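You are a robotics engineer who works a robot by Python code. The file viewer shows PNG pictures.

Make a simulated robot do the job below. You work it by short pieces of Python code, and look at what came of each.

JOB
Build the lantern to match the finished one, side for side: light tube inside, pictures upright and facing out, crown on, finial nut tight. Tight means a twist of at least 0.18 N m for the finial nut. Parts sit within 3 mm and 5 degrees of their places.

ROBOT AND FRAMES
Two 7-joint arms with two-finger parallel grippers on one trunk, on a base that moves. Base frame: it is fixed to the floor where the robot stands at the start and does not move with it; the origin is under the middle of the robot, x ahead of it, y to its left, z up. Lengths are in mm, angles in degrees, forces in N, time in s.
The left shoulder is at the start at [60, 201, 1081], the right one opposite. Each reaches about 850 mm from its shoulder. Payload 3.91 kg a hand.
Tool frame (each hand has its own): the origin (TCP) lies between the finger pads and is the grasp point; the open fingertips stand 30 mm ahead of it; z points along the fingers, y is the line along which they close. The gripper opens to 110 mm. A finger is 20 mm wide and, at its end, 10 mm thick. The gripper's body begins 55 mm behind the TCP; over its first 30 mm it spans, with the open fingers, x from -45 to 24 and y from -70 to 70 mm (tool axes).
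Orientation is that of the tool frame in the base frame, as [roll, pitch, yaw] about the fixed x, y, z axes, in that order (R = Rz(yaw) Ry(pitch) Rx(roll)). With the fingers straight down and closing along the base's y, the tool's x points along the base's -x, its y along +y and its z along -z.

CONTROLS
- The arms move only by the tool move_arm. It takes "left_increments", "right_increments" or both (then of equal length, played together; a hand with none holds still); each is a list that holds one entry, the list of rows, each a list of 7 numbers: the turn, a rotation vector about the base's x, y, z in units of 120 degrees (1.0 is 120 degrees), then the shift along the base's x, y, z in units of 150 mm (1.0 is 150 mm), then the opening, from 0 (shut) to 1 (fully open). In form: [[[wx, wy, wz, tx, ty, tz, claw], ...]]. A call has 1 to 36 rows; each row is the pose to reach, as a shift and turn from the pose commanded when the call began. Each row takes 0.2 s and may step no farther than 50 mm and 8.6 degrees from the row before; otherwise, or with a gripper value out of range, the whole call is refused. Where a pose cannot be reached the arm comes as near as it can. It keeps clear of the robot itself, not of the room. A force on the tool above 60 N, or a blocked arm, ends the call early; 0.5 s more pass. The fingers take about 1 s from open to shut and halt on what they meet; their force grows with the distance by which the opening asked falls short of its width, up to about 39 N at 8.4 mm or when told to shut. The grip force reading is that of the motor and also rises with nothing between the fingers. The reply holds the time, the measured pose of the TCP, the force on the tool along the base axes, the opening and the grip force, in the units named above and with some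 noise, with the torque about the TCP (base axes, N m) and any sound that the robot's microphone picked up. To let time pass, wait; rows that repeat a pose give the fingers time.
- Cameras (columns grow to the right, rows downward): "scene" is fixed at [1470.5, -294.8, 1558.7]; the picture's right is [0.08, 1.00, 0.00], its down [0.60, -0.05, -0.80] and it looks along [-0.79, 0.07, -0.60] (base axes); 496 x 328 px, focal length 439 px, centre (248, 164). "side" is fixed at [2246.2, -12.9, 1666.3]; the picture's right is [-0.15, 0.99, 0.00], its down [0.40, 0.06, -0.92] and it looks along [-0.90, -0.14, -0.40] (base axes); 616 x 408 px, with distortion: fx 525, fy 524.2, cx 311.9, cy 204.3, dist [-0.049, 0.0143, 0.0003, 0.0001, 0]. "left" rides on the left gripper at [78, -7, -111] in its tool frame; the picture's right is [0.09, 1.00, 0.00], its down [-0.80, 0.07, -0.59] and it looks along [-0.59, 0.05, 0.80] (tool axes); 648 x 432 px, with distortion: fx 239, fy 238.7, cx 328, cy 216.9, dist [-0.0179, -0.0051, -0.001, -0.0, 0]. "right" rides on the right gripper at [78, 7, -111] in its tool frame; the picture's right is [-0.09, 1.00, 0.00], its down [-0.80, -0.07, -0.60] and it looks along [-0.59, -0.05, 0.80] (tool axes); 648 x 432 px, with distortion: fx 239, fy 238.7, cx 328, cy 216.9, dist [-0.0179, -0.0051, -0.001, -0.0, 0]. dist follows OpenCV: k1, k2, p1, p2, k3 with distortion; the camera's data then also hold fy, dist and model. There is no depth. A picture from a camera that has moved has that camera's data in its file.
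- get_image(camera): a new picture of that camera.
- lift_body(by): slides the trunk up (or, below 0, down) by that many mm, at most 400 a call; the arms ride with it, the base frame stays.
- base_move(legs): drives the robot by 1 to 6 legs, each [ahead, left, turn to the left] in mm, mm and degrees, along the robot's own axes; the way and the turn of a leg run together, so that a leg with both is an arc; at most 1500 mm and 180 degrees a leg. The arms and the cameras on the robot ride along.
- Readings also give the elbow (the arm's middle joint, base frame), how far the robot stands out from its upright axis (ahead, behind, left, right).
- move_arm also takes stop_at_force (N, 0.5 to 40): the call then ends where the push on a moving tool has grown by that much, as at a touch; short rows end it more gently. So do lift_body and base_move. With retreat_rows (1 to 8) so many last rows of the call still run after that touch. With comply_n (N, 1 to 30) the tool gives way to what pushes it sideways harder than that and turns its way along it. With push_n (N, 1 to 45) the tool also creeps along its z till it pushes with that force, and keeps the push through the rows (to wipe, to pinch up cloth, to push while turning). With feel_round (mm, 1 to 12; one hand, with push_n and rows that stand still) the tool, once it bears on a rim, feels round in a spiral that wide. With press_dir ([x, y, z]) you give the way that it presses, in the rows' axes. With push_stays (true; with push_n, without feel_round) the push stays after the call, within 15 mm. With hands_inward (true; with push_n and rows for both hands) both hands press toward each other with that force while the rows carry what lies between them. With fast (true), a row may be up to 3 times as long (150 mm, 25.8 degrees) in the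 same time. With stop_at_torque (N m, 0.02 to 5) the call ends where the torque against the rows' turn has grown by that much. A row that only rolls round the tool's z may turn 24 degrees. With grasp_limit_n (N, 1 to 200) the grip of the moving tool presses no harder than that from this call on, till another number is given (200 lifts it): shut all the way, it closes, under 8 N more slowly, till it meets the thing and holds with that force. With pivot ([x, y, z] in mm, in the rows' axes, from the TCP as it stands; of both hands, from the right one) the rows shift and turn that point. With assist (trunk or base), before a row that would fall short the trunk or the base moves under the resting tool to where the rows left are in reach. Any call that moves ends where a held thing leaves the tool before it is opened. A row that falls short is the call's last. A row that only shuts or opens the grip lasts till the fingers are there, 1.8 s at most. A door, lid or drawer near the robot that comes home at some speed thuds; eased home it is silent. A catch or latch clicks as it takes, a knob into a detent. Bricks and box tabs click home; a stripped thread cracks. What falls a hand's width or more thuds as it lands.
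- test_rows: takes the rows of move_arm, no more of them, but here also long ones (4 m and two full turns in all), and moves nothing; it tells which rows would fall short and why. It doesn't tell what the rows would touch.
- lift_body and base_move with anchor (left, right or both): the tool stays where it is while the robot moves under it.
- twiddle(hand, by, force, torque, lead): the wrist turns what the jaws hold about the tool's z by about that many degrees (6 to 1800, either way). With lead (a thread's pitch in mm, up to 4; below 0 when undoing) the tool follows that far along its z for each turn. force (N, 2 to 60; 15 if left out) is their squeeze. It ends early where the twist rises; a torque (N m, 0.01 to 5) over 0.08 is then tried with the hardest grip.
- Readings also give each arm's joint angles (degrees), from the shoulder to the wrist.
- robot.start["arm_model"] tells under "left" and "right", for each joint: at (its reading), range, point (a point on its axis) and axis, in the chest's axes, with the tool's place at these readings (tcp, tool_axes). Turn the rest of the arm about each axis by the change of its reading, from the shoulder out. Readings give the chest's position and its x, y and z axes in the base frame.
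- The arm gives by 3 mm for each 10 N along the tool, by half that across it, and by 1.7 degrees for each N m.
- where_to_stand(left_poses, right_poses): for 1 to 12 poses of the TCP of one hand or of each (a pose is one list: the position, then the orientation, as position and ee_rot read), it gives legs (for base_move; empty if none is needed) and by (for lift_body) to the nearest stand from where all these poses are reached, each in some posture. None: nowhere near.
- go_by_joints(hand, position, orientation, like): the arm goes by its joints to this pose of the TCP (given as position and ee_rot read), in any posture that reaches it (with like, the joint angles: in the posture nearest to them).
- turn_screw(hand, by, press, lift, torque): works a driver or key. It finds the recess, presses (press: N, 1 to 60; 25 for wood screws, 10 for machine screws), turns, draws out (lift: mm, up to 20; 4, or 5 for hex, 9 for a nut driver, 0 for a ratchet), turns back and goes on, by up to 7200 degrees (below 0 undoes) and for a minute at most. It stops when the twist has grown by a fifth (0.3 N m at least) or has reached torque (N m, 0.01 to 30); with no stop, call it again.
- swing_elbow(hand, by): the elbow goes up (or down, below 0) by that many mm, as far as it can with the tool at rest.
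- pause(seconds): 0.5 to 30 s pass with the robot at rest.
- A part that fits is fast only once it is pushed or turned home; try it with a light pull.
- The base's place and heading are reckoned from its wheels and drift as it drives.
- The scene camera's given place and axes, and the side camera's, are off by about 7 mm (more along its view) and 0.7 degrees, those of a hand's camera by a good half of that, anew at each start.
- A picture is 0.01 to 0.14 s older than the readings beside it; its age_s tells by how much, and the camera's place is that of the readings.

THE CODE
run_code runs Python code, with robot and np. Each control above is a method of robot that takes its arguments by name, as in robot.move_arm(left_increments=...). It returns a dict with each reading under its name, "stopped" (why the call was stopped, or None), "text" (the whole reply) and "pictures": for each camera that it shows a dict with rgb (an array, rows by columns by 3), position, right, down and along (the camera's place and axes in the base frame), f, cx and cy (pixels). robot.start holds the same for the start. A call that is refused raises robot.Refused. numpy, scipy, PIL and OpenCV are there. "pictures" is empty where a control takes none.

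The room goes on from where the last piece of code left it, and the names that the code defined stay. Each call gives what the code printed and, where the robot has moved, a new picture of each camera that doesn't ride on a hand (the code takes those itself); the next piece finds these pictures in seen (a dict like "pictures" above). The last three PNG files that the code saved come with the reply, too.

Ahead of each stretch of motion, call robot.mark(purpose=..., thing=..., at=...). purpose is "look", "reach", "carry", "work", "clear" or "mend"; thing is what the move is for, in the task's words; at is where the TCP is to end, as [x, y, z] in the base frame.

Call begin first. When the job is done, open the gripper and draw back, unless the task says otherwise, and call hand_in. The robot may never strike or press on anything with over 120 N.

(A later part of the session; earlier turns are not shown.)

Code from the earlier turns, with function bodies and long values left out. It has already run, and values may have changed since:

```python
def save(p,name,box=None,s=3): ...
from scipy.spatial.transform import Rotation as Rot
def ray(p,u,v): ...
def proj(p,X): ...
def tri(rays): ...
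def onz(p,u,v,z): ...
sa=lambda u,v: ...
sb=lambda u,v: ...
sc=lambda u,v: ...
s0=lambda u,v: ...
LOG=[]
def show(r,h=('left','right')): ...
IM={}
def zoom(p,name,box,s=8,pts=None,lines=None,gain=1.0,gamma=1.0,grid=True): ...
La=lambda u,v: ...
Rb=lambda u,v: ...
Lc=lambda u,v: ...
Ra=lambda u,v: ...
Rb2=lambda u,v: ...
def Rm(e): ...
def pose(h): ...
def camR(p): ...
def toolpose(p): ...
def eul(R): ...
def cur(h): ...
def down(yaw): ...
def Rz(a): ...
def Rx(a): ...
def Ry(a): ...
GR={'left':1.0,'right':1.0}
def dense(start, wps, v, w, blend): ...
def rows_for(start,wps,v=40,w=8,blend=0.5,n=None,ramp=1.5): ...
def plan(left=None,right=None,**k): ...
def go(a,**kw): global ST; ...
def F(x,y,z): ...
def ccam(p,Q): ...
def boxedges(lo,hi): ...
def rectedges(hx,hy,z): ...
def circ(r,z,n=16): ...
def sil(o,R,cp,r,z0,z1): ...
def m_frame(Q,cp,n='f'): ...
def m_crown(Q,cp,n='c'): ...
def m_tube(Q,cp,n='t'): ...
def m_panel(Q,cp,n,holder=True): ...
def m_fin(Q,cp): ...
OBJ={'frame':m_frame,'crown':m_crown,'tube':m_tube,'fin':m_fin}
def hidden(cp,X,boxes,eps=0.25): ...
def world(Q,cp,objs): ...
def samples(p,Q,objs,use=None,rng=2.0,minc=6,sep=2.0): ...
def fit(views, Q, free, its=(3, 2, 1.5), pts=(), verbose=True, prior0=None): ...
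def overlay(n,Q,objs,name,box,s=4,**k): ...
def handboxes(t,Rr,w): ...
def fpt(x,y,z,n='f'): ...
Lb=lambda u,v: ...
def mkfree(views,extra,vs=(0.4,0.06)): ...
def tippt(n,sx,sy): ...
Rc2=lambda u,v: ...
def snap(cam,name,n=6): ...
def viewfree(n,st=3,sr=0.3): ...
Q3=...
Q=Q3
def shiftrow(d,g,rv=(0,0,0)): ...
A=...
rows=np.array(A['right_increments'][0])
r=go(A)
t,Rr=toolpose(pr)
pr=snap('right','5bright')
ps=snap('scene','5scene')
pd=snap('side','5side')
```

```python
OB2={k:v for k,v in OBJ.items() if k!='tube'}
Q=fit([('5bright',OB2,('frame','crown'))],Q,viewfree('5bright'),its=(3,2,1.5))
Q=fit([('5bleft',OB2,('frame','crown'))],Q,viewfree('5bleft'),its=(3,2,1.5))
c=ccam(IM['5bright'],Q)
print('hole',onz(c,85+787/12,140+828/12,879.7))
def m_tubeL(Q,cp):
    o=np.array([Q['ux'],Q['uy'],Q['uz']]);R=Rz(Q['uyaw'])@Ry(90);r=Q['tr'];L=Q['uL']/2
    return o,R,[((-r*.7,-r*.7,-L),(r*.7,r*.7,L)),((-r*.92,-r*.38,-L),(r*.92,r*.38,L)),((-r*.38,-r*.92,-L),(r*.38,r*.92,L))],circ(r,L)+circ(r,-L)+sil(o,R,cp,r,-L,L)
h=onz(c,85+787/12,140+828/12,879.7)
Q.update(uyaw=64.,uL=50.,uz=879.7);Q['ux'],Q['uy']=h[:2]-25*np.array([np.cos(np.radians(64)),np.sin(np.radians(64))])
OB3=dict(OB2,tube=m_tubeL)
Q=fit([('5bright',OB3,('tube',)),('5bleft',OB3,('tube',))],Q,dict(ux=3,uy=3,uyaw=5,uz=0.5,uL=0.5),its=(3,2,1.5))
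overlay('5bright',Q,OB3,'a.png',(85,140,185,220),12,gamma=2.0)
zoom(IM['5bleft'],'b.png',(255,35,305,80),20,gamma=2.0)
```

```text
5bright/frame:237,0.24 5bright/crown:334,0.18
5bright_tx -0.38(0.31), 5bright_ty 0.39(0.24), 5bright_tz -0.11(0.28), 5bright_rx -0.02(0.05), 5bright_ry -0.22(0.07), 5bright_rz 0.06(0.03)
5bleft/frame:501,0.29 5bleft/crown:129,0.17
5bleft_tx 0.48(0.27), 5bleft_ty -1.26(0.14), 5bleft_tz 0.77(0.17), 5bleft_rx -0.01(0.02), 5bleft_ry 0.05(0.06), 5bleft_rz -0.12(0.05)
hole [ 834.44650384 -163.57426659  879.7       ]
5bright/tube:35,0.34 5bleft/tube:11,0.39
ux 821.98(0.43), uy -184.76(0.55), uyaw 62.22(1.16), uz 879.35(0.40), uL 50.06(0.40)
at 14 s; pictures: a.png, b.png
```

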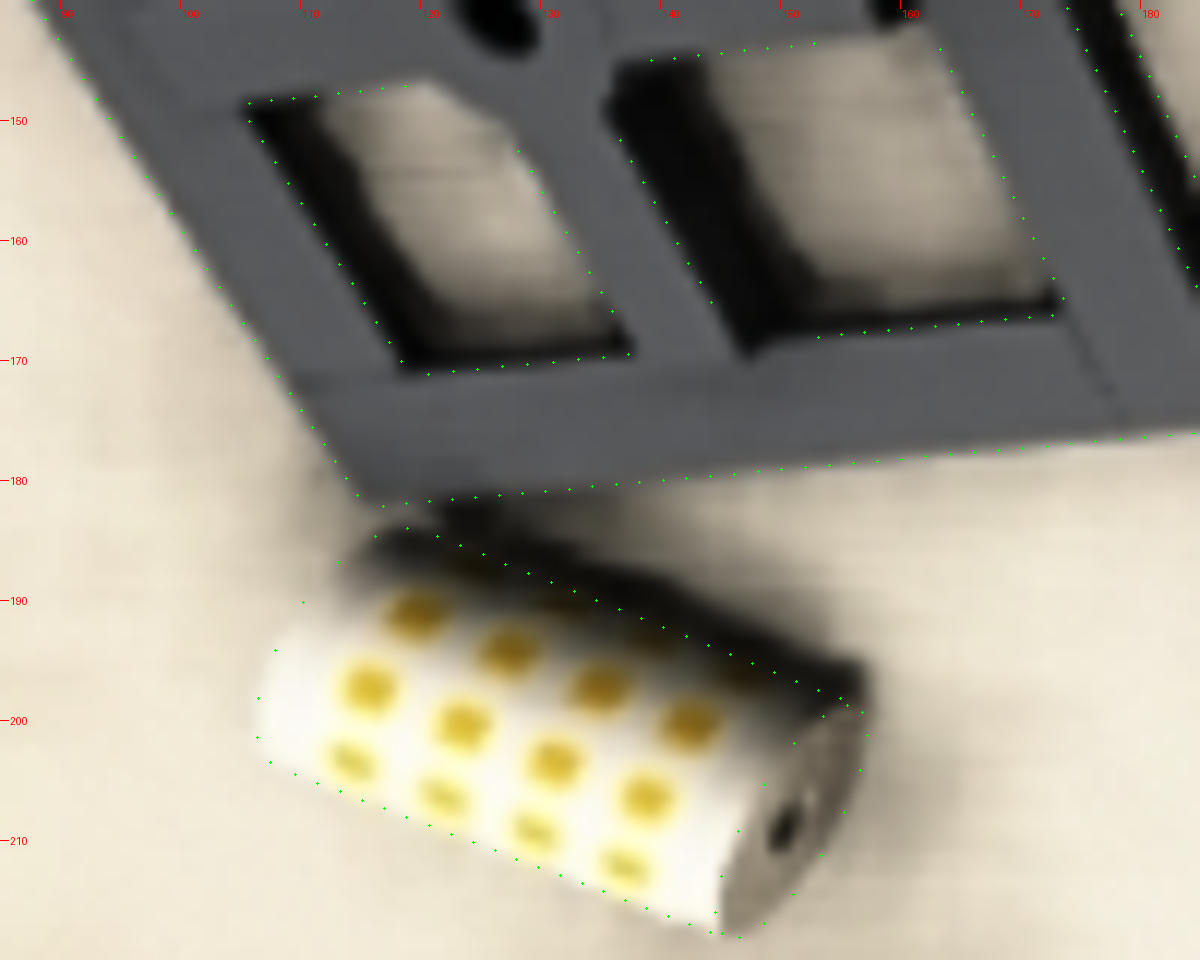

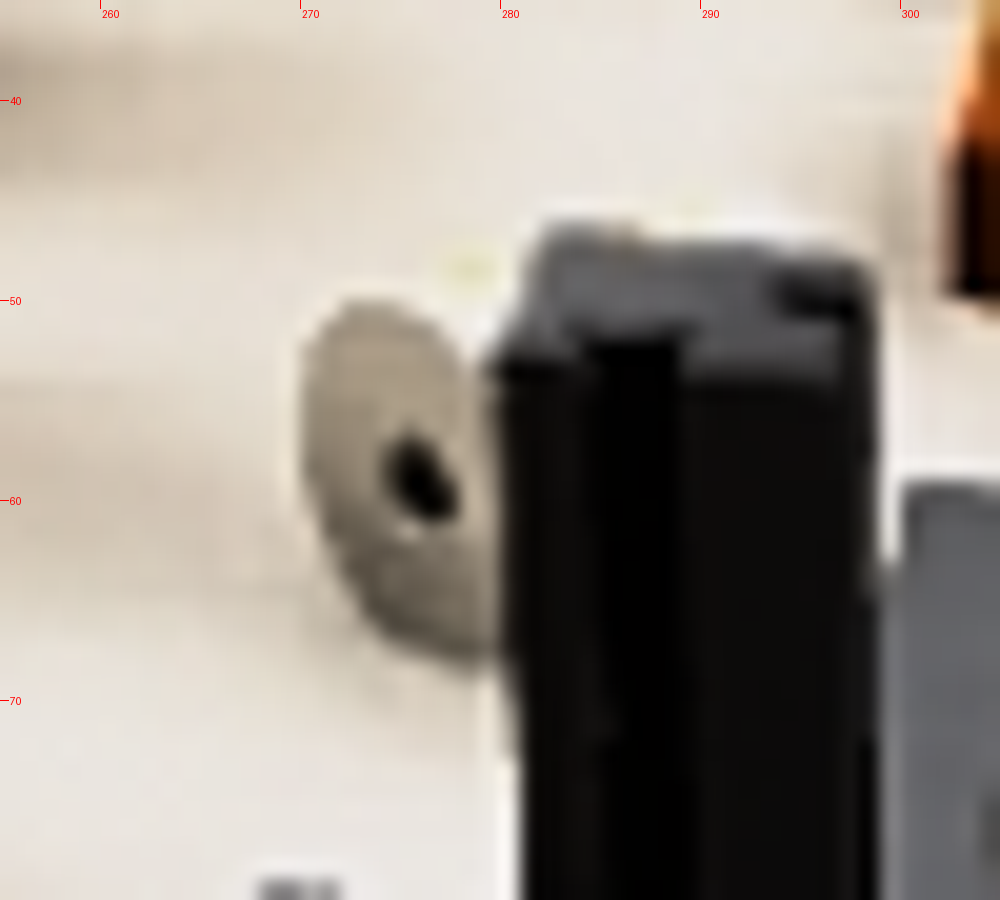

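```python
def hitcyl(c,u,v,o,ax,r):
    p0,d=ray(c,u,v);w=p0-o;dp=d-ax*(d@ax);wp=w-ax*(w@ax)
    t=np.roots([dp@dp,2*dp@wp,wp@wp-r*r]).real.min();return (w+t*d)@ax
c=ccam(IM['3right'],Q);o=np.array([Q['tx'],Q['ty'],Q['tz']])
print('standing',[round(hitcyl(c,200+u/5,100+v/5,o,np.array([0,0,1.]),16),1) for u,v in[(659,366),(657,330),(657,299),(656,271),(625,398),(625,245)]])
c=ccam(IM['5bright'],Q);a=np.array([np.cos(np.radians(Q['uyaw'])),np.sin(np.radians(Q['uyaw'])),0]);uo=np.array([Q['ux'],Q['uy'],Q['uz']])
print('lying',[round(hitcyl(c,85+u/12,140+v/12,uo,a,16),1) for u,v in[(370,690),(462,725),(555,762),(648,797),(262,690),(725,860)]])
def boxpts(lo,hi,st=5):
    g=[np.linspace(lo[k],hi[k],max(2,int((hi[k]-lo[k])/st)+1)) for k in range(3)]
    X=np.stack(np.meshgrid(*g,indexing='ij'),-1).reshape(-1,3)
    return X[((X==np.array(lo))|(X==np.array(hi))).any(1)]
def handpts(w):
    D={'tip':np.vstack([boxpts((-10,w/2,10),(10,w/2+10,30),2.5),boxpts((-10,-w/2-10,10),(10,-w/2,30),2.5)]),
    'fing':np.vstack([boxpts((-10,w/2,-55),(10,w/2+16,10)),boxpts((-10,-w/2-16,-55),(10,-w/2,10))]),
    'body':np.vstack([boxpts((-25,-max(64,w/2+17),-106),(25,max(64,w/2+17),-55),8),boxpts((-46,-19,-98),(-24,19,-55),8)]),
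    'cam':boxpts((66,-12,-142),(106,26,-98),8),
    'wrist':np.array([(r*np.cos(a),r*np.sin(a),z) for a in np.linspace(0,6.28,20) for z,r in[(-105,38),(-125,38),(-145,38),(-165,42),(-185,52),(-205,56),(-225,52)]])}
    return D
def obstacles(objs):
    O={}
    for k,f in objs.items():
        o,R,b,e=f(Q,np.array([0,0,2000.]));O[k]=[(o,R,np.array(lo,float),np.array(hi,float)) for lo,hi in b]
    O['tray']=[(np.zeros(3),np.eye(3),np.array([540,-700,0.]),np.array([1050,230,863.7]))]
    return O
def clear(t,Rr,w,O,thr=25):
    out={}
    for pn,X in handpts(w).items():
        W=X@Rr.T+t
        for k,bs in O.items():
            d=min(np.linalg.norm(np.maximum(np.maximum(lo-(W-o)@R,(W-o)@R-hi),0),axis=1).min() for o,R,lo,hi in bs)
            if d<thr: out[pn+'-'+k]=round(float(d),1)
    return out
O=obstacles(OB2)
def tilt(yaw,th): return down(yaw)@Ry(th)   # th>0: fingers swing toward tool +x, wrist away from the camera side
for th in(30,35,40,45):
  for s in(6,10):
    Rr=tilt(242.2,th);zt=Rr[:,2]
    tip=uo+a*s+zt*((879.5-(866.5+10*np.sin(np.radians(th))))/-zt[2])
    print(th,s,(tip-30*zt).round(1),zt.round(2),clear(tip-30*zt,Rr,42,O))
```

```text
standing [np.float64(-9.7), np.float64(-20.1), np.float64(-30.3), np.float64(-40.3), np.float64(0.0), np.float64(-48.6)]
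lying [np.float64(-14.9), np.float64(-5.1), np.float64(5.0), np.float64(15.1), np.float64(-24.9), np.float64(24.9)]
30 6 [ 829.6 -170.3  897.3] [-0.23 -0.44 -0.87] {'tip-crown': 2.7, 'tip-tray': 2.7, 'fing-crown': 15.6, 'fing-tray': 20.0, 'body-grn': 16.7}
30 10 [ 831.5 -166.7  897.3] [-0.23 -0.44 -0.87] {'tip-crown': 4.3, 'tip-tray': 2.7, 'fing-crown': 17.2, 'fing-tray': 20.0, 'body-grn': 14.4}
35 6 [ 830.4 -168.7  896.7] [-0.27 -0.51 -0.82] {'tip-crown': 3.4, 'tip-tray': 2.7, 'fing-crown': 15.1, 'fing-tray': 19.0, 'body-grn': 11.2}
35 10 [ 832.3 -165.2  896.7] [-0.27 -0.51 -0.82] {'tip-crown': 5.1, 'tip-tray': 2.7, 'fing-crown': 16.8, 'fing-tray': 19.0, 'body-grn': 11.0}
40 6 [ 831.2 -167.3  895.8] [-0.3  -0.57 -0.77] {'tip-crown': 3.7, 'tip-tray': 2.7, 'fing-crown': 14.6, 'fing-tray': 18.0, 'body-grn': 10.7, 'body-blu': 23.7}
40 10 [ 833.1 -163.7  895.8] [-0.3  -0.57 -0.77] {'tip-crown': 5.7, 'tip-tray': 2.7, 'fing-crown': 16.4, 'fing-tray': 18.0, 'body-grn': 10.8, 'body-blu': 19.9, 'wrist-blu': 23.7}
45 6 [ 831.9 -165.9  894.6] [-0.33 -0.63 -0.71] {'tip-crown': 4.0, 'tip-tray': 2.7, 'fing-crown': 13.9, 'fing-tray': 16.8, 'body-grn': 10.8, 'body-blu': 15.7, 'wrist-blu': 16.5}
45 10 [ 833.8 -162.4  894.6] [-0.33 -0.63 -0.71] {'tip-crown': 5.9, 'tip-tray': 2.7, 'fing-crown': 15.8, 'fing-tray': 16.8, 'body-grn': 10.8, 'body-blu': 11.7, 'wrist-blu': 14.9}
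at 14 s; pictures: none, as the robot has not moved
```

```python
TH=38
Rp=tilt(242.2,TH);zt=Rp[:,2];G0=uo+a*9;dz=(879.5-(866.5+10*np.sin(np.radians(TH))))/-zt[2]
Tp=G0+zt*(dz-30);print(Tp,dz,clear(Tp,Rp,42,O))
for d in(20,40,80): print('approach',d,clear(Tp+np.array([0,0,d]),Rp,42,O,20),clear(Tp-zt*d,Rp,42,O,20))
def longrows(h,wps):
    t0,R0=cur(h)
    return {h+'_increments':[[[*(Rot.from_matrix(R@R0.T).as_rotvec(degrees=True)/120).tolist(),*((np.array(p)-t0)/150).tolist(),float(g)] for p,R,g in wps]]}
for (x,y,yaw) in[(835,-90,270),(835,-110,262),(840,-130,255),(825,-60,277),(830,-100,242),(815,-50,255)]:
    Gs=np.array([x,y,863.7+34]);Rs=tilt(yaw,TH-90);Ts=Gs+Rs[:,2]*(dz-30)
    print((x,y,yaw),Ts.round(),clear(Ts,Rs,44,O,30))
    W=[(Tp+[0,0,80],Rp,.4),(Tp,Rp,.4),(Tp+[0,0,50],Rp,0),((Tp+Ts)/2+[0,0,50],tilt((242+yaw)/2,TH-45),0),(Ts+[0,0,20],Rs,0),(Ts,Rs,0),(np.array([x,y,924]),down(yaw),0)]
    print('   ',robot.test_rows(**longrows('right',W))['text'])
```

```text
[ 832.30042181 -165.19022462  896.14909083] 8.684380530876359 {'tip-crown': 5.0, 'tip-tray': 2.7, 'fing-crown': 16.1, 'fing-tray': 18.4, 'body-grn': 10.6, 'body-blu': 24.5}
approach 20 {'tip-crown': 17.7, 'body-grn': 13.0} {'tip-tray': 18.4, 'body-grn': 10.7, 'body-blu': 19.0}
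approach 40 {} {'body-grn': 13.4, 'body-blu': 19.1}
approach 80 {} {}
(835, -90, 270) [ 835. -107.  911.] {'tip-crown': 25.8, 'tip-tray': 20.8, 'fing-crown': 28.7, 'cam-yel': 1.9, 'cam-tray': 23.9}
    every row is in reach
(835, -110, 262) [ 833. -127.  911.] {'tip-crown': 24.4, 'tip-tray': 20.8, 'fing-crown': 27.1, 'cam-yel': 0.0, 'cam-tray': 23.9, 'wrist-yel': 28.2}
    every row is in reach
(840, -130, 255) [ 836. -146.  911.] {'tip-crown': 27.6, 'tip-tray': 20.8, 'fing-crown': 28.0, 'cam-yel': 0.0, 'cam-tray': 23.9, 'wrist-yel': 18.3}
    every row is in reach
(825, -60, 277) [827. -77. 911.] {'tip-tray': 20.8, 'fing-crown': 29.1, 'body-blu': 27.7, 'cam-yel': 28.9, 'cam-tray': 23.9}
    every row is in reach
(830, -100, 242) [ 822. -115.  911.] {'tip-crown': 25.4, 'tip-tray': 20.8, 'fing-crown': 26.1, 'cam-crown': 23.0, 'cam-tray': 23.9}
    every row is in reach
(815, -50, 255) [811. -66. 911.] {'tip-tray': 20.8, 'cam-crown': 10.6, 'cam-tray': 23.9}
    every row is in reach
at 14 s; pictures: scene, side
```

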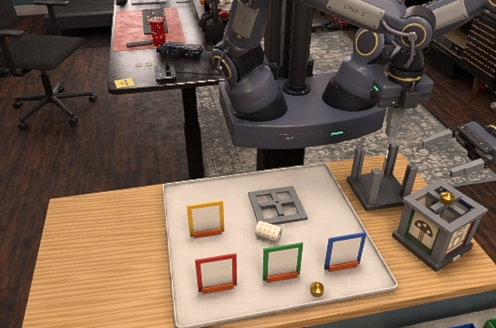

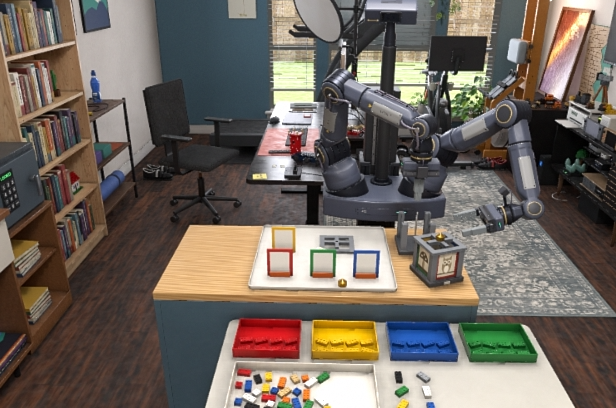

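```python
def pathclear(A,h,O,thr=15,w=None,skip=()):
    t0,R0=cur(h);out={}
    for i,r in enumerate(A[h+'_increments'][0]):
        t=t0+np.array(r[3:6])*150;Rr=Rot.from_rotvec(np.array(r[:3])*120,degrees=True).as_matrix()@R0
        for k,v in clear(t,Rr,w or r[6]*110,{k:v for k,v in O.items() if k not in skip},thr).items():
            if v<out.get(k,(1e9,))[0]: out[k]=(v,i)
    return out
GR['right']=0.15
A=plan(right=[([800,-110,1050],tilt(230,28),0.4),(Tp+[0,0,90],Rp,0.4),(Tp+[0,0,45],Rp,0.4)],v=40)
print(len(A['right_increments'][0]),pathclear(A,'right',O,25),robot.test_rows(**A)['text'])
robot.mark(purpose='mend',thing='light tube',at=Tp.round().tolist())
r=go(A,grasp_limit_n=200)
pr=snap('right','6right');t,Rr=toolpose(pr); print(t.round(2),eul(Rr).round(2),eul(Rp).round(2))
Q=fit([('6right',OB3,('crown','frame'))],Q,viewfree('6right',1.0,0.15),its=(4,3,2,1.5))
overlay('6right',Q,OB3,'a.png',(150,0,648,290),2.8)
```

```text
12 {'body-grn': (24.3, 11)} every row is in reach
t 17.3 stopped None
right [831.6, -163.0, 940.8] [-179.7, -37.9, -117.6] F [-0.5, -0.4, 0.1] T [-0.02, 0.0, 0.0] w 44.2 g 0.0 q [-4.1, 61.3, 13.3, 64.6, -51.3, 98.3, -23.5]
[ 832.53 -162.94  941.2 ] [-179.98  -37.75 -117.7 ] [-180.   -38.  -117.8]
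6right/frame:36,0.43 6right/crown:409,0.16
6right_tx 0.13(0.31), 6right_ty -0.70(0.23), 6right_tz 0.48(0.23), 6right_rx -0.14(0.05), 6right_ry -0.01(0.08), 6right_rz 0.17(0.04)
at 17 s; pictures: scene, side, a.png
```

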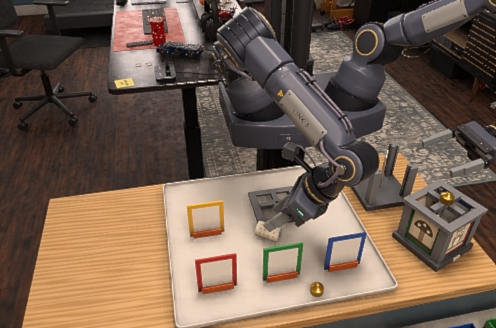

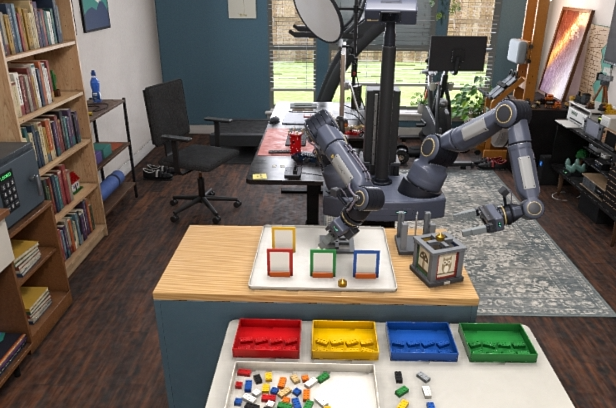

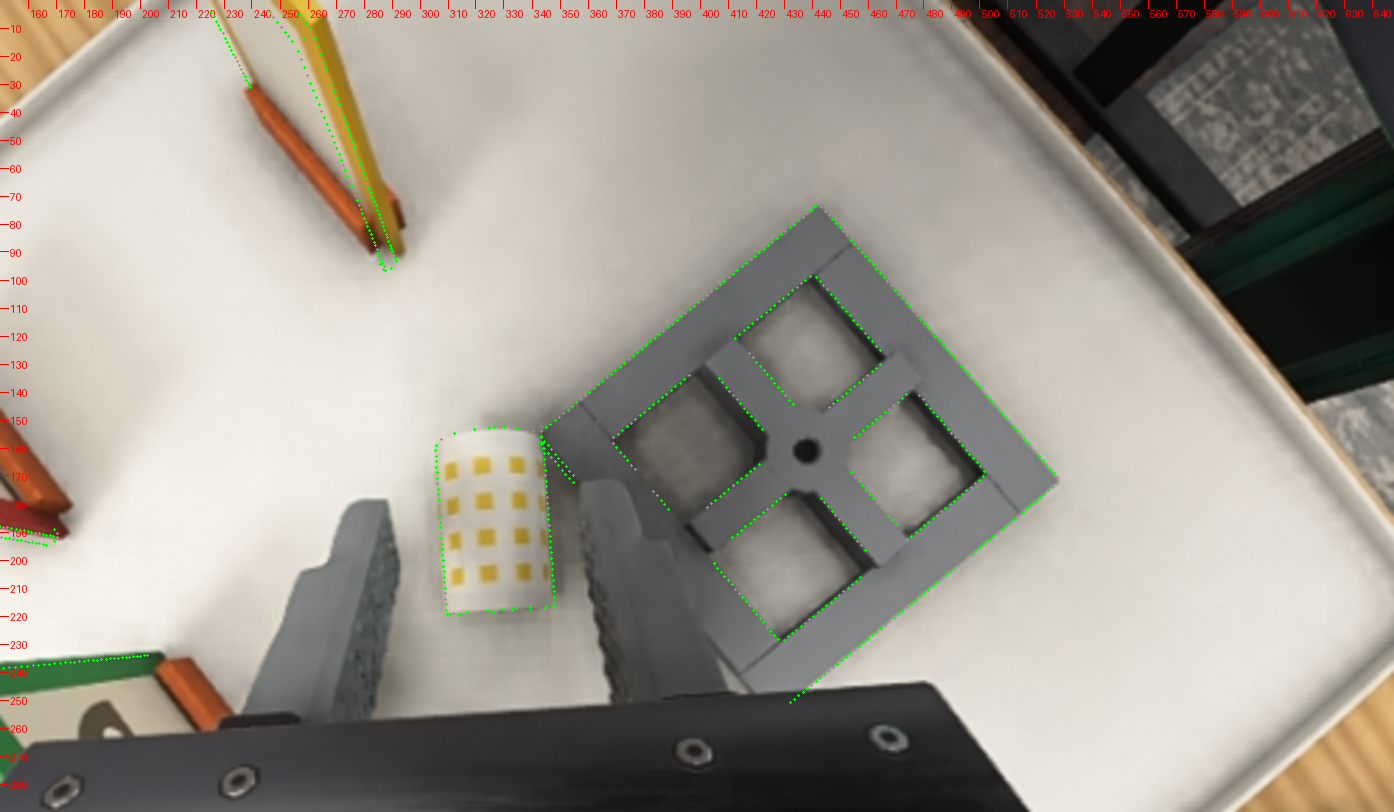

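```python
def truepose(n,Qq=None):
    Qq=Qq or Q;t,Rr=toolpose(IM[n])
    return t+np.array([Qq.get(n+'_t'+k,0) for k in 'xyz']),Rot.from_rotvec([Qq.get(n+'_r'+k,0) for k in 'xyz'],degrees=True).as_matrix()@Rr
def planfrom(h,start,wps,**k): return {h+'_increments':[rows_for((*start,GR[h]),wps,**k)]}
Q=fit([('6right',OB3,('tube',))],Q,dict(ux=3,uy=3,uyaw=5),its=(2,1.5))
a=np.array([np.cos(np.radians(Q['uyaw'])),np.sin(np.radians(Q['uyaw'])),0]);uo=np.array([Q['ux'],Q['uy'],879.6])
Rp=tilt(180+Q['uyaw'],TH);Tp=uo+a*9+Rp[:,2]*(dz-30);print(Tp,truepose('6right')[0])
r=go(planfrom('right',truepose('6right'),[(Tp,Rp,0.4)],v=15),stop_at_force=6)
if r['stopped'] is None:
    r=go({'right_increments':[[shiftrow((0,0,0),0)]]})
pr=snap('right','7right')
Q=fit([('7right',OB3,('crown','frame'))],Q,viewfree('7right',1.0,0.15),its=(4,3,2,1.5))
Q=fit([('7right',OB3,('tube',))],Q,dict(ux=3,uy=3,uyaw=5),its=(3,2,1.5))
overlay('7right',Q,OB3,'a.png',(200,60,550,290),4)
print(truepose('7right')[0])
```

```text
6right/tube:70,0.38
ux 822.26(0.10), uy -184.78(0.14), uyaw 62.23(0.37)
[ 832.571089   -165.20212942  896.39693736] [ 832.6629957  -163.64186105  941.67933689]
t 19.5 stopped None
right [833.0, -166.3, 895.2] [-180.0, -37.9, -118.3] F [0.1, 0.4, -0.5] T [-0.01, 0.0, -0.02] w 44.2 g 0.1 q [-2.0, 65.8, 13.7, 64.1, -53.1, 95.0, -21.3]
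t 20.7 stopped None
right [832.7, -166.5, 895.5] [-179.9, -38.1, -118.3] F [-0.5, 0.4, 1.8] T [0.01, -0.01, -0.01] w 28.3 g 38.9 q [-2.1, 65.8, 13.7, 64.1, -53.1, 95.1, -21.3]
left_mean force [0.04, -0.12, 0.03]
right_mean force [0.1, -0.1, 0.7]
7right/crown:610,0.19
7right_tx -0.38(0.16), 7right_ty -1.40(0.24), 7right_tz 1.48(0.16), 7right_rx -0.08(0.06), 7right_ry 0.06(0.06), 7right_rz 0.12(0.04)
7right/tube:54,0.40
ux 823.69(0.17), uy -185.15(0.13), uyaw 59.36(0.76)
[ 833.71020752 -165.8984307   898.20416535]
at 21 s; pictures: scene, side, a.png
```

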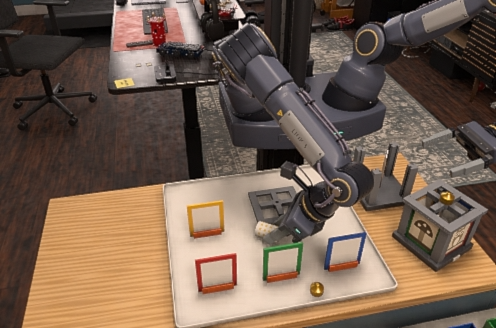

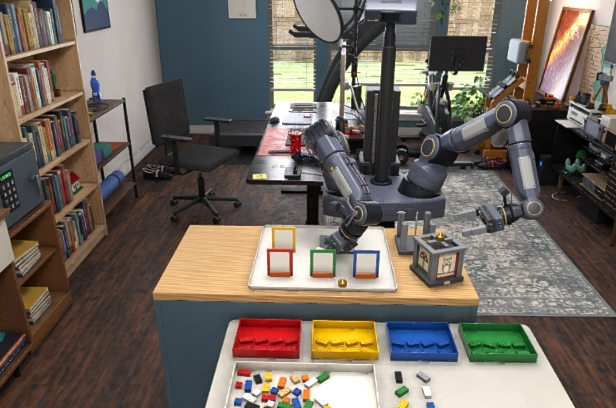

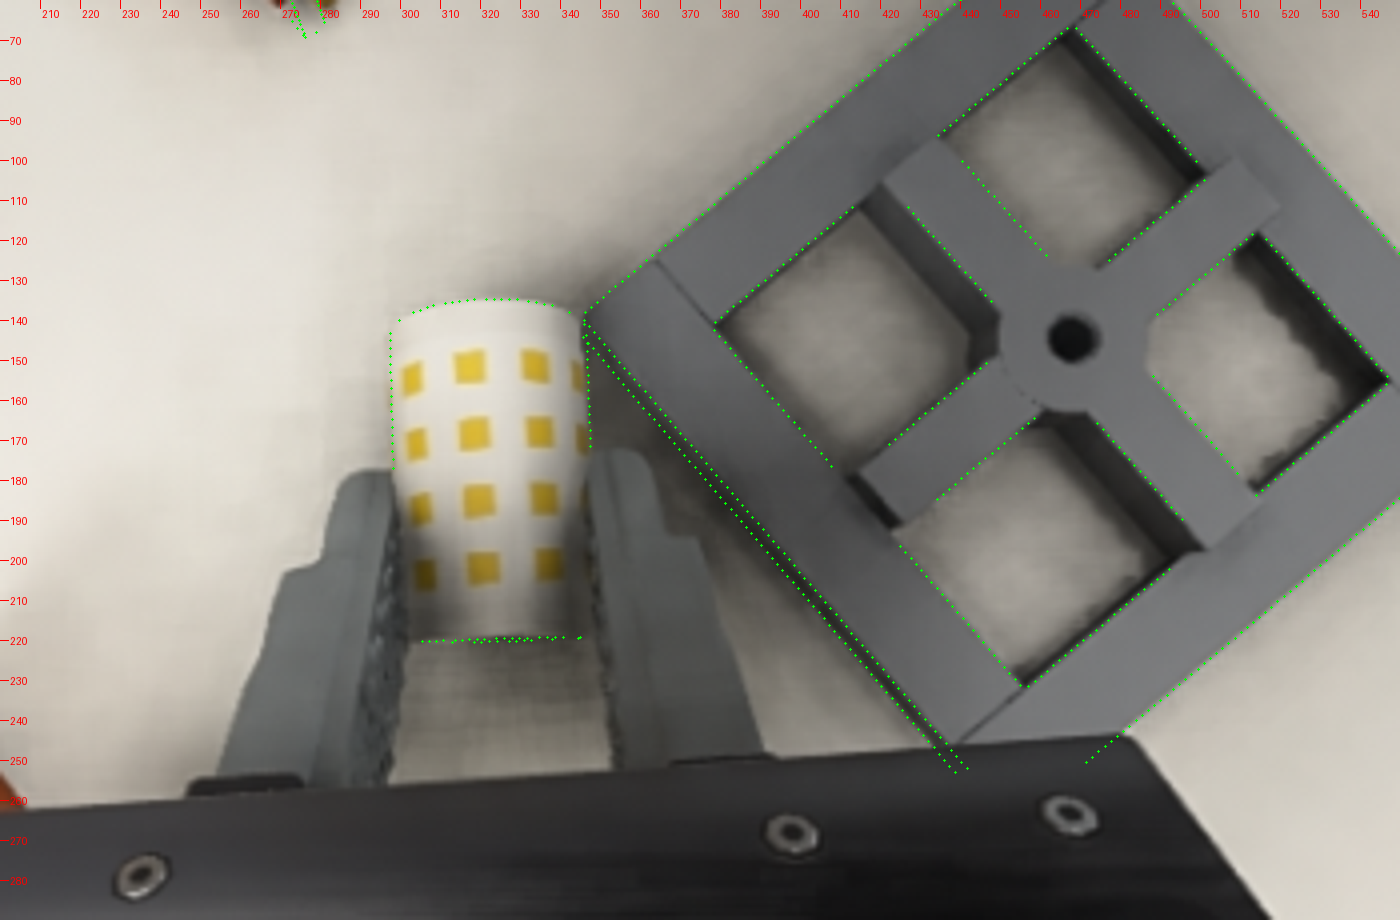

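```python
t7,R7=truepose('7right')
a=np.array([np.cos(np.radians(61)),np.sin(np.radians(61)),0]);uo=np.array([Q['ux'],Q['uy'],879.6])
ax_t=R7.T@a; bot_t=R7.T@(uo-25*a-t7); print(ax_t.round(3),bot_t.round(1))
ax_t[1]=0;ax_t/=np.linalg.norm(ax_t)
Rs=tilt(277.3,-52); v=Rs@ax_t; cr=np.cross(v,[0,0,1]);Rs=Rot.from_rotvec(cr).as_matrix()@Rs; print(eul(Rs))
SP=np.array([825,-60,863.7]);Ts=SP-Rs@bot_t;print(Ts)
A=planfrom('right',(t7,R7),[(t7+[0,0,45],R7,0),((t7+Ts)/2+[-5,0,55],tilt(260,-10),0),(Ts+[0,0,35],Rs,0),(Ts+[0,0,7],Rs,0)],v=25,w=7,blend=0.8)
print(len(A['right_increments'][0]),pathclear(A,'right',O,22,w=30),robot.test_rows(**A)['text'])
robot.mark(purpose='mend',thing='light tube',at=Ts.round().tolist())
r=go(A)
pr=snap('right','8right');pl=snap('left','8left')
Q=fit([('8right',OB2,('crown','frame'))],Q,viewfree('8right',1.0,0.15),its=(4,3,2,1.5))
print(truepose('8right')[0])
overlay('8right',Q,OB2,'a.png',(0,0,648,290),2.2)
zoom(pl,'b.png',(220,0,400,130),7)
```

```text
[-0.788 -0.016 -0.616] [25.3  0.2 43.4]
[180.          51.97050613 -82.7       ]
[827.56014351 -78.42847608 910.40204772]
19 {'tip-crown': (15.3, 0), 'tip-tray': (10.9, 0), 'body-grn': (9.0, 0)} every row is in reach
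t 24.9 stopped None
right [827.3, -79.1, 914.7] [180.0, 52.3, -82.4] F [-0.6, 0.3, -0.1] T [0.01, -0.02, -0.03] w 28.3 g 38.7 q [42.8, 67.0, 56.9, 83.5, -23.3, 54.0, -84.1]
8right/frame:249,0.34 8right/crown:310,0.21
8right_tx 1.33(0.16), 8right_ty -3.22(0.16), 8right_tz -0.34(0.16), 8right_rx -0.13(0.03), 8right_ry -0.11(0.04), 8right_rz 0.09(0.02)
[828.9261921  -82.18592905 914.06511175]
at 25 s; pictures: scene, side, a.png, b.png
```

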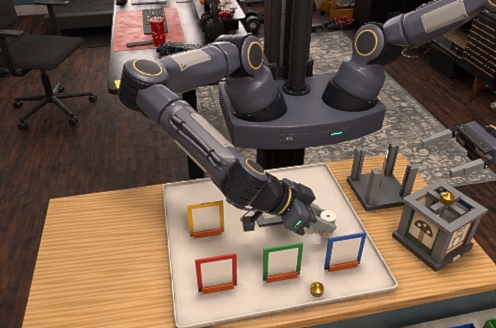

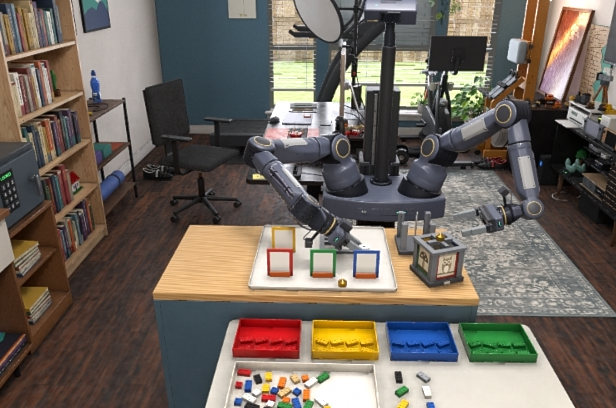

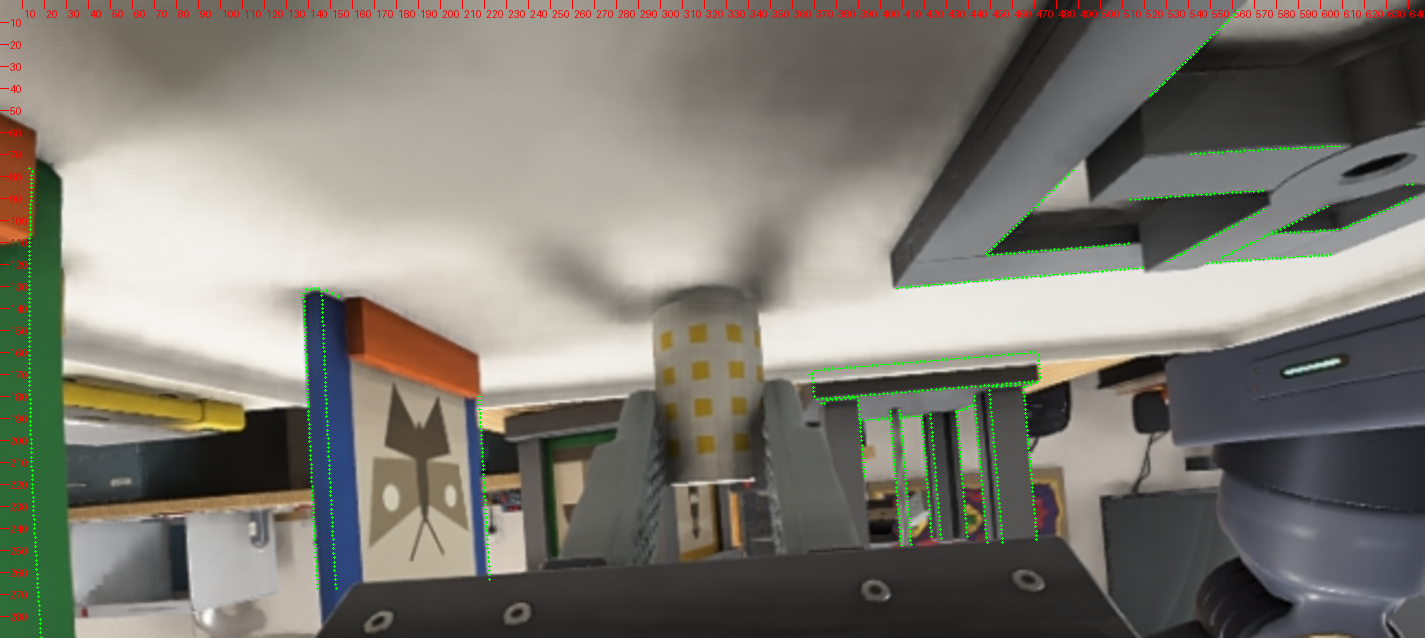

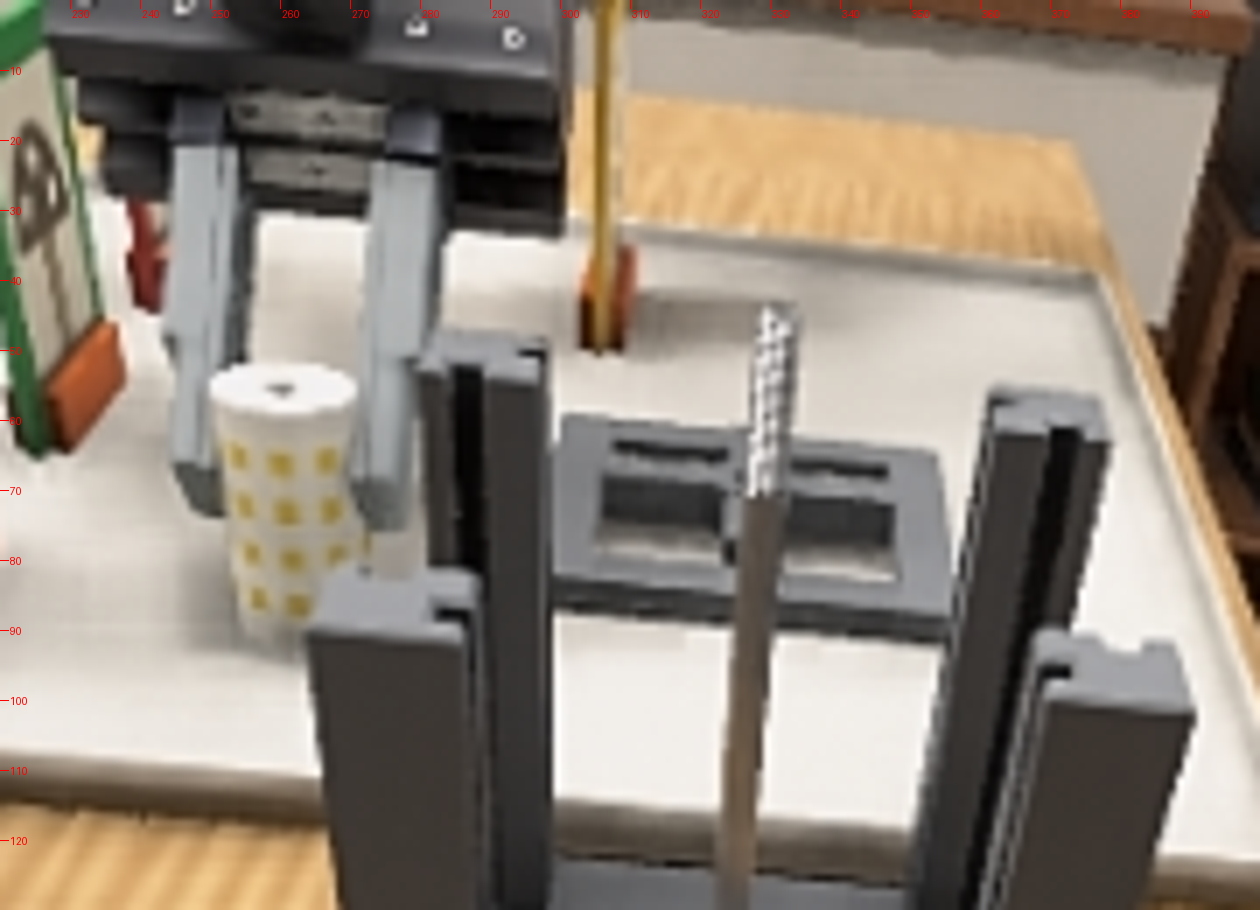

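```python
r=go({'right_increments':[[shiftrow((0,0,-z),0) for z in(2,4,6,8,9)]]},stop_at_force=3)
print(r['text'].split('chest axes')[1])
pr=snap('right','9right')
Q=fit([('9right',OB2,('crown','frame'))],Q,viewfree('9right',2.0,0.15),its=(4,3,2,1.5))
t9,R9=truepose('9right');B=t9+R9@bot_t;print(t9,B)
```

```text
t 26.1 stopped stopped in row 4 (right hand): the force on the tool changed by as much as was asked; the commanded pose now lies on the row's line, as far along as the tool got
right [827.8, -79.0, 911.0] [179.9, 52.3, -82.5] F [0.3, 0.5, -0.1] T [-0.02, 0.01, -0.01] w 28.3 g 38.9 q [42.7, 67.3, 56.6, 83.4, -23.5, 53.7, -84.2]
: [[0.993, 0.1184, -0.0023], [-0.1184, 0.993, -0.0001], [0.0023, 0.0004, 1.0]]
stopped in row 4 (right hand): the force on the tool changed by as much as was asked; the commanded pose now lies on the row's line, as far along as the tool got
9right/frame:244,0.38 9right/crown:313,0.19
9right_tx 0.32(0.17), 9right_ty -2.71(0.17), 9right_tz 0.03(0.16), 9right_rx -0.10(0.03), 9right_ry -0.04(0.04), 9right_rz 0.14(0.02)
[829.06060294 -81.57686442 910.63804836] [826.26768276 -62.98127114 864.01565209]
at 26 s; pictures: scene, side
```

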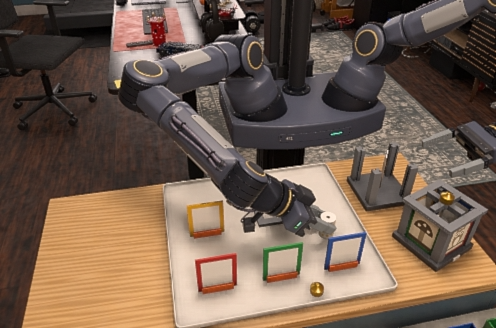

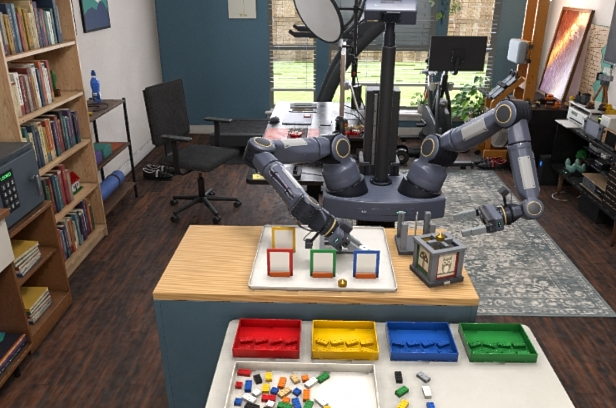

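```python
Tg=np.array([B[0],B[1],924.]);robot.mark(purpose='mend',thing='light tube',at=Tg.round().tolist())
GR['right']=0.42
A=planfrom('right',(t9,R9),[(Tg,down(277.3),0.42)],w=7.5)
A['right_increments'][0].insert(0,shiftrow((0,0,0),0.42))
print(pathclear(A,'right',O,22),robot.test_rows(**A)['text'])
r=go(A)
pr=snap('right','10right')
Q.update(vx=B[0],vy=B[1],vz=913.7)
OB4=dict(OB2,tube=lambda Q,cp:m_tube(Q,cp,'v'))
Q=fit([('10right',OB2,('crown','frame'))],Q,viewfree('10right',2.0,0.15),its=(4,3,2,1.5))
Q=fit([('10right',OB4,('tube',))],Q,dict(vx=3,vy=3,vz=0.3),its=(4,3,2,1.5))
print(truepose('10right')[0])
overlay('10right',Q,OB4,'a.png',(0,0,648,290),2.2)
```

```text
{'tip-tray': (20.5, 1)} every row is in reach
t 29.2 stopped None
right [823.9, -61.0, 924.9] [-179.7, -0.3, -82.7] F [-0.1, 0.5, 0.3] T [-0.01, 0.01, -0.02] w 46.6 g 0.0 q [3.8, 52.3, 27.9, 83.3, -47.5, 63.6, -47.6]
10right/crown:444,0.21
10right_tx -1.22(0.24), 10right_ty -2.93(0.36), 10right_tz 0.79(0.26), 10right_rx 0.00(0.12), 10right_ry -0.04(0.09), 10right_rz 0.11(0.04)
10right/tube:86,0.25
vx 825.42(0.06), vy -61.09(0.18), vz 913.61(0.24)
[825.29434898 -61.91751553 926.61029434]
at 29 s; pictures: scene, side, a.png
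```

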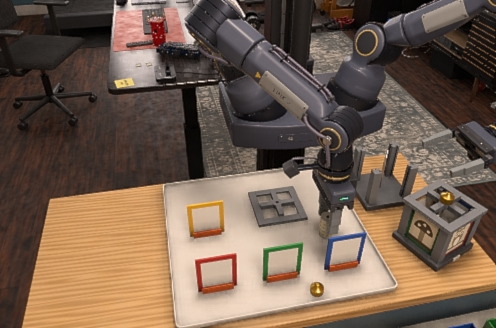

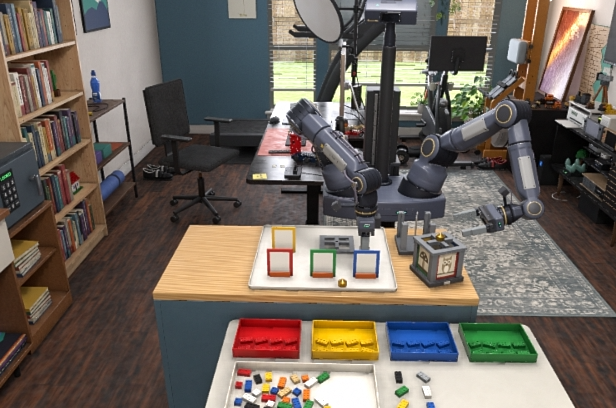

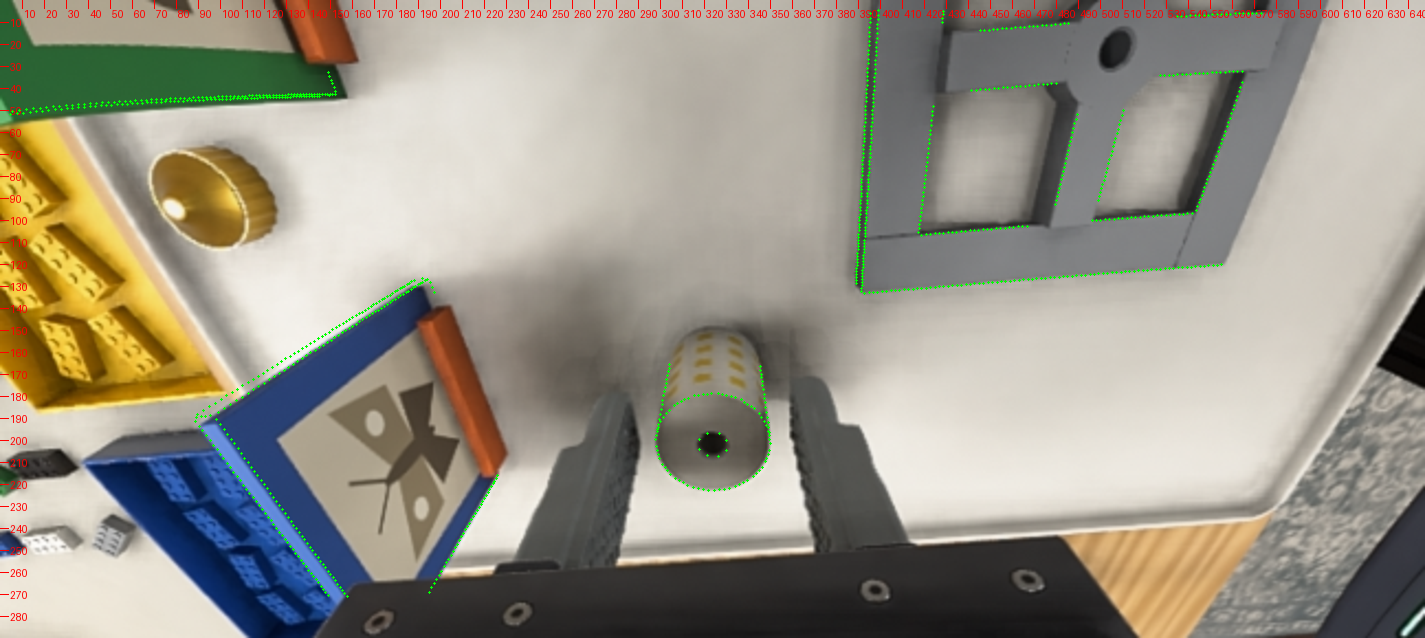

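```python
A=planfrom('right',truepose('10right'),[([Q['vx'],Q['vy'],923.8],down(277.3),0.42)],n=1)
last=list(A['right_increments'][0][-1]);last[6]=0.;A['right_increments'][0].append(last)
r=go(A)
pr=snap('right','11right')
Q=fit([('11right',OB2,('crown','frame'))],Q,viewfree('11right',2.0,0.15),its=(4,3,2,1.5))
Q=fit([('11right',OB4,('tube',))],Q,dict(vx=3,vy=3,vz=0.3),its=(4,3,2,1.5))
t11,R11=truepose('11right');top_t=R11.T@(np.array([Q['vx'],Q['vy'],Q['vz']])-t11);ax_t=R11.T@np.array([0,0,1.]);print(t11,top_t.round(2),ax_t.round(4))
assert 26<r['right_width']<33
robot.mark(purpose='carry',thing='light tube',at=[700,95,937])
A=planfrom('right',(t11,R11),[(t11+[-5,5,70],R11,0),([770,10,1068],R11,0),([700,95,1068],R11,0),([700,95,1056],R11,0)],v=30,blend=0.5)
print((np.array(A['right_increments'][0])[:,3:6]*150+t11).round(),pathclear(A,'right',O,30,w=30))
r=go(A)
pr=snap('right','12right');pl=snap('left','12left')
Q=fit([('12right',OB2,('crown','frame'))],Q,viewfree('12right',2.0,0.15),its=(4,3,2,1.5))
print(truepose('12right')[0])
overlay('12right',Q,OB2,'a.png',(200,30,450,270),5)
overlay('12left',Q,OB2,'b.png',(240,0,410,130),7)
```

```text
t 30.5 stopped None
right [824.7, -59.0, 921.5] [179.9, 0.0, -82.6] F [0.8, -0.5, 0.8] T [-0.02, 0.01, 0.01] w 28.7 g 39.5 q [3.8, 52.8, 27.9, 82.9, -47.3, 63.7, -47.7]
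11right/crown:432,0.20
11right_tx 0.25(0.23), 11right_ty -2.51(0.35), 11right_tz 1.81(0.26), 11right_rx -0.04(0.12), 11right_ry -0.07(0.09), 11right_rz 0.04(0.04)
11right/tube:48,0.26
vx 825.91(0.11), vy -61.29(0.20), vz 913.64(0.27)
[825.29173589 -60.9007206  923.92536084] [ 0.46 -0.54 10.29] [ 5.0e-04 -2.1e-03 -1.0e+00]
[[ 825.  -60.  934.]
 [ 823.  -58.  960.]
 [ 819.  -54.  987.]
 [ 809.  -42. 1010.]
 [ 797.  -25. 1029.]
 [ 783.   -8. 1048.]
 [ 769.   11. 1064.]
 [ 752.   32. 1068.]
 [ 734.   54. 1068.]
 [ 716.   76. 1068.]
 [ 703.   92. 1061.]
 [ 700.   95. 1056.]] {}
t 33.5 stopped None
right [701.2, 98.0, 1055.6] [179.7, 0.3, -82.7] F [0.5, -0.8, -0.2] T [0.0, 0.0, 0.04] w 28.7 g 39.0 q [-19.0, 47.3, 35.5, 81.2, -38.9, 78.2, -27.0]
12right/frame:250,0.29
12right_tx 0.52(0.33), 12right_ty -4.21(0.40), 12right_tz -1.60(0.32), 12right_rx 0.07(0.10), 12right_ry 0.03(0.07), 12right_rz 0.00(0.06)
[ 702.05290015   94.50390059 1055.03925655]
at 33 s; pictures: scene, side, a.png, b.png
```

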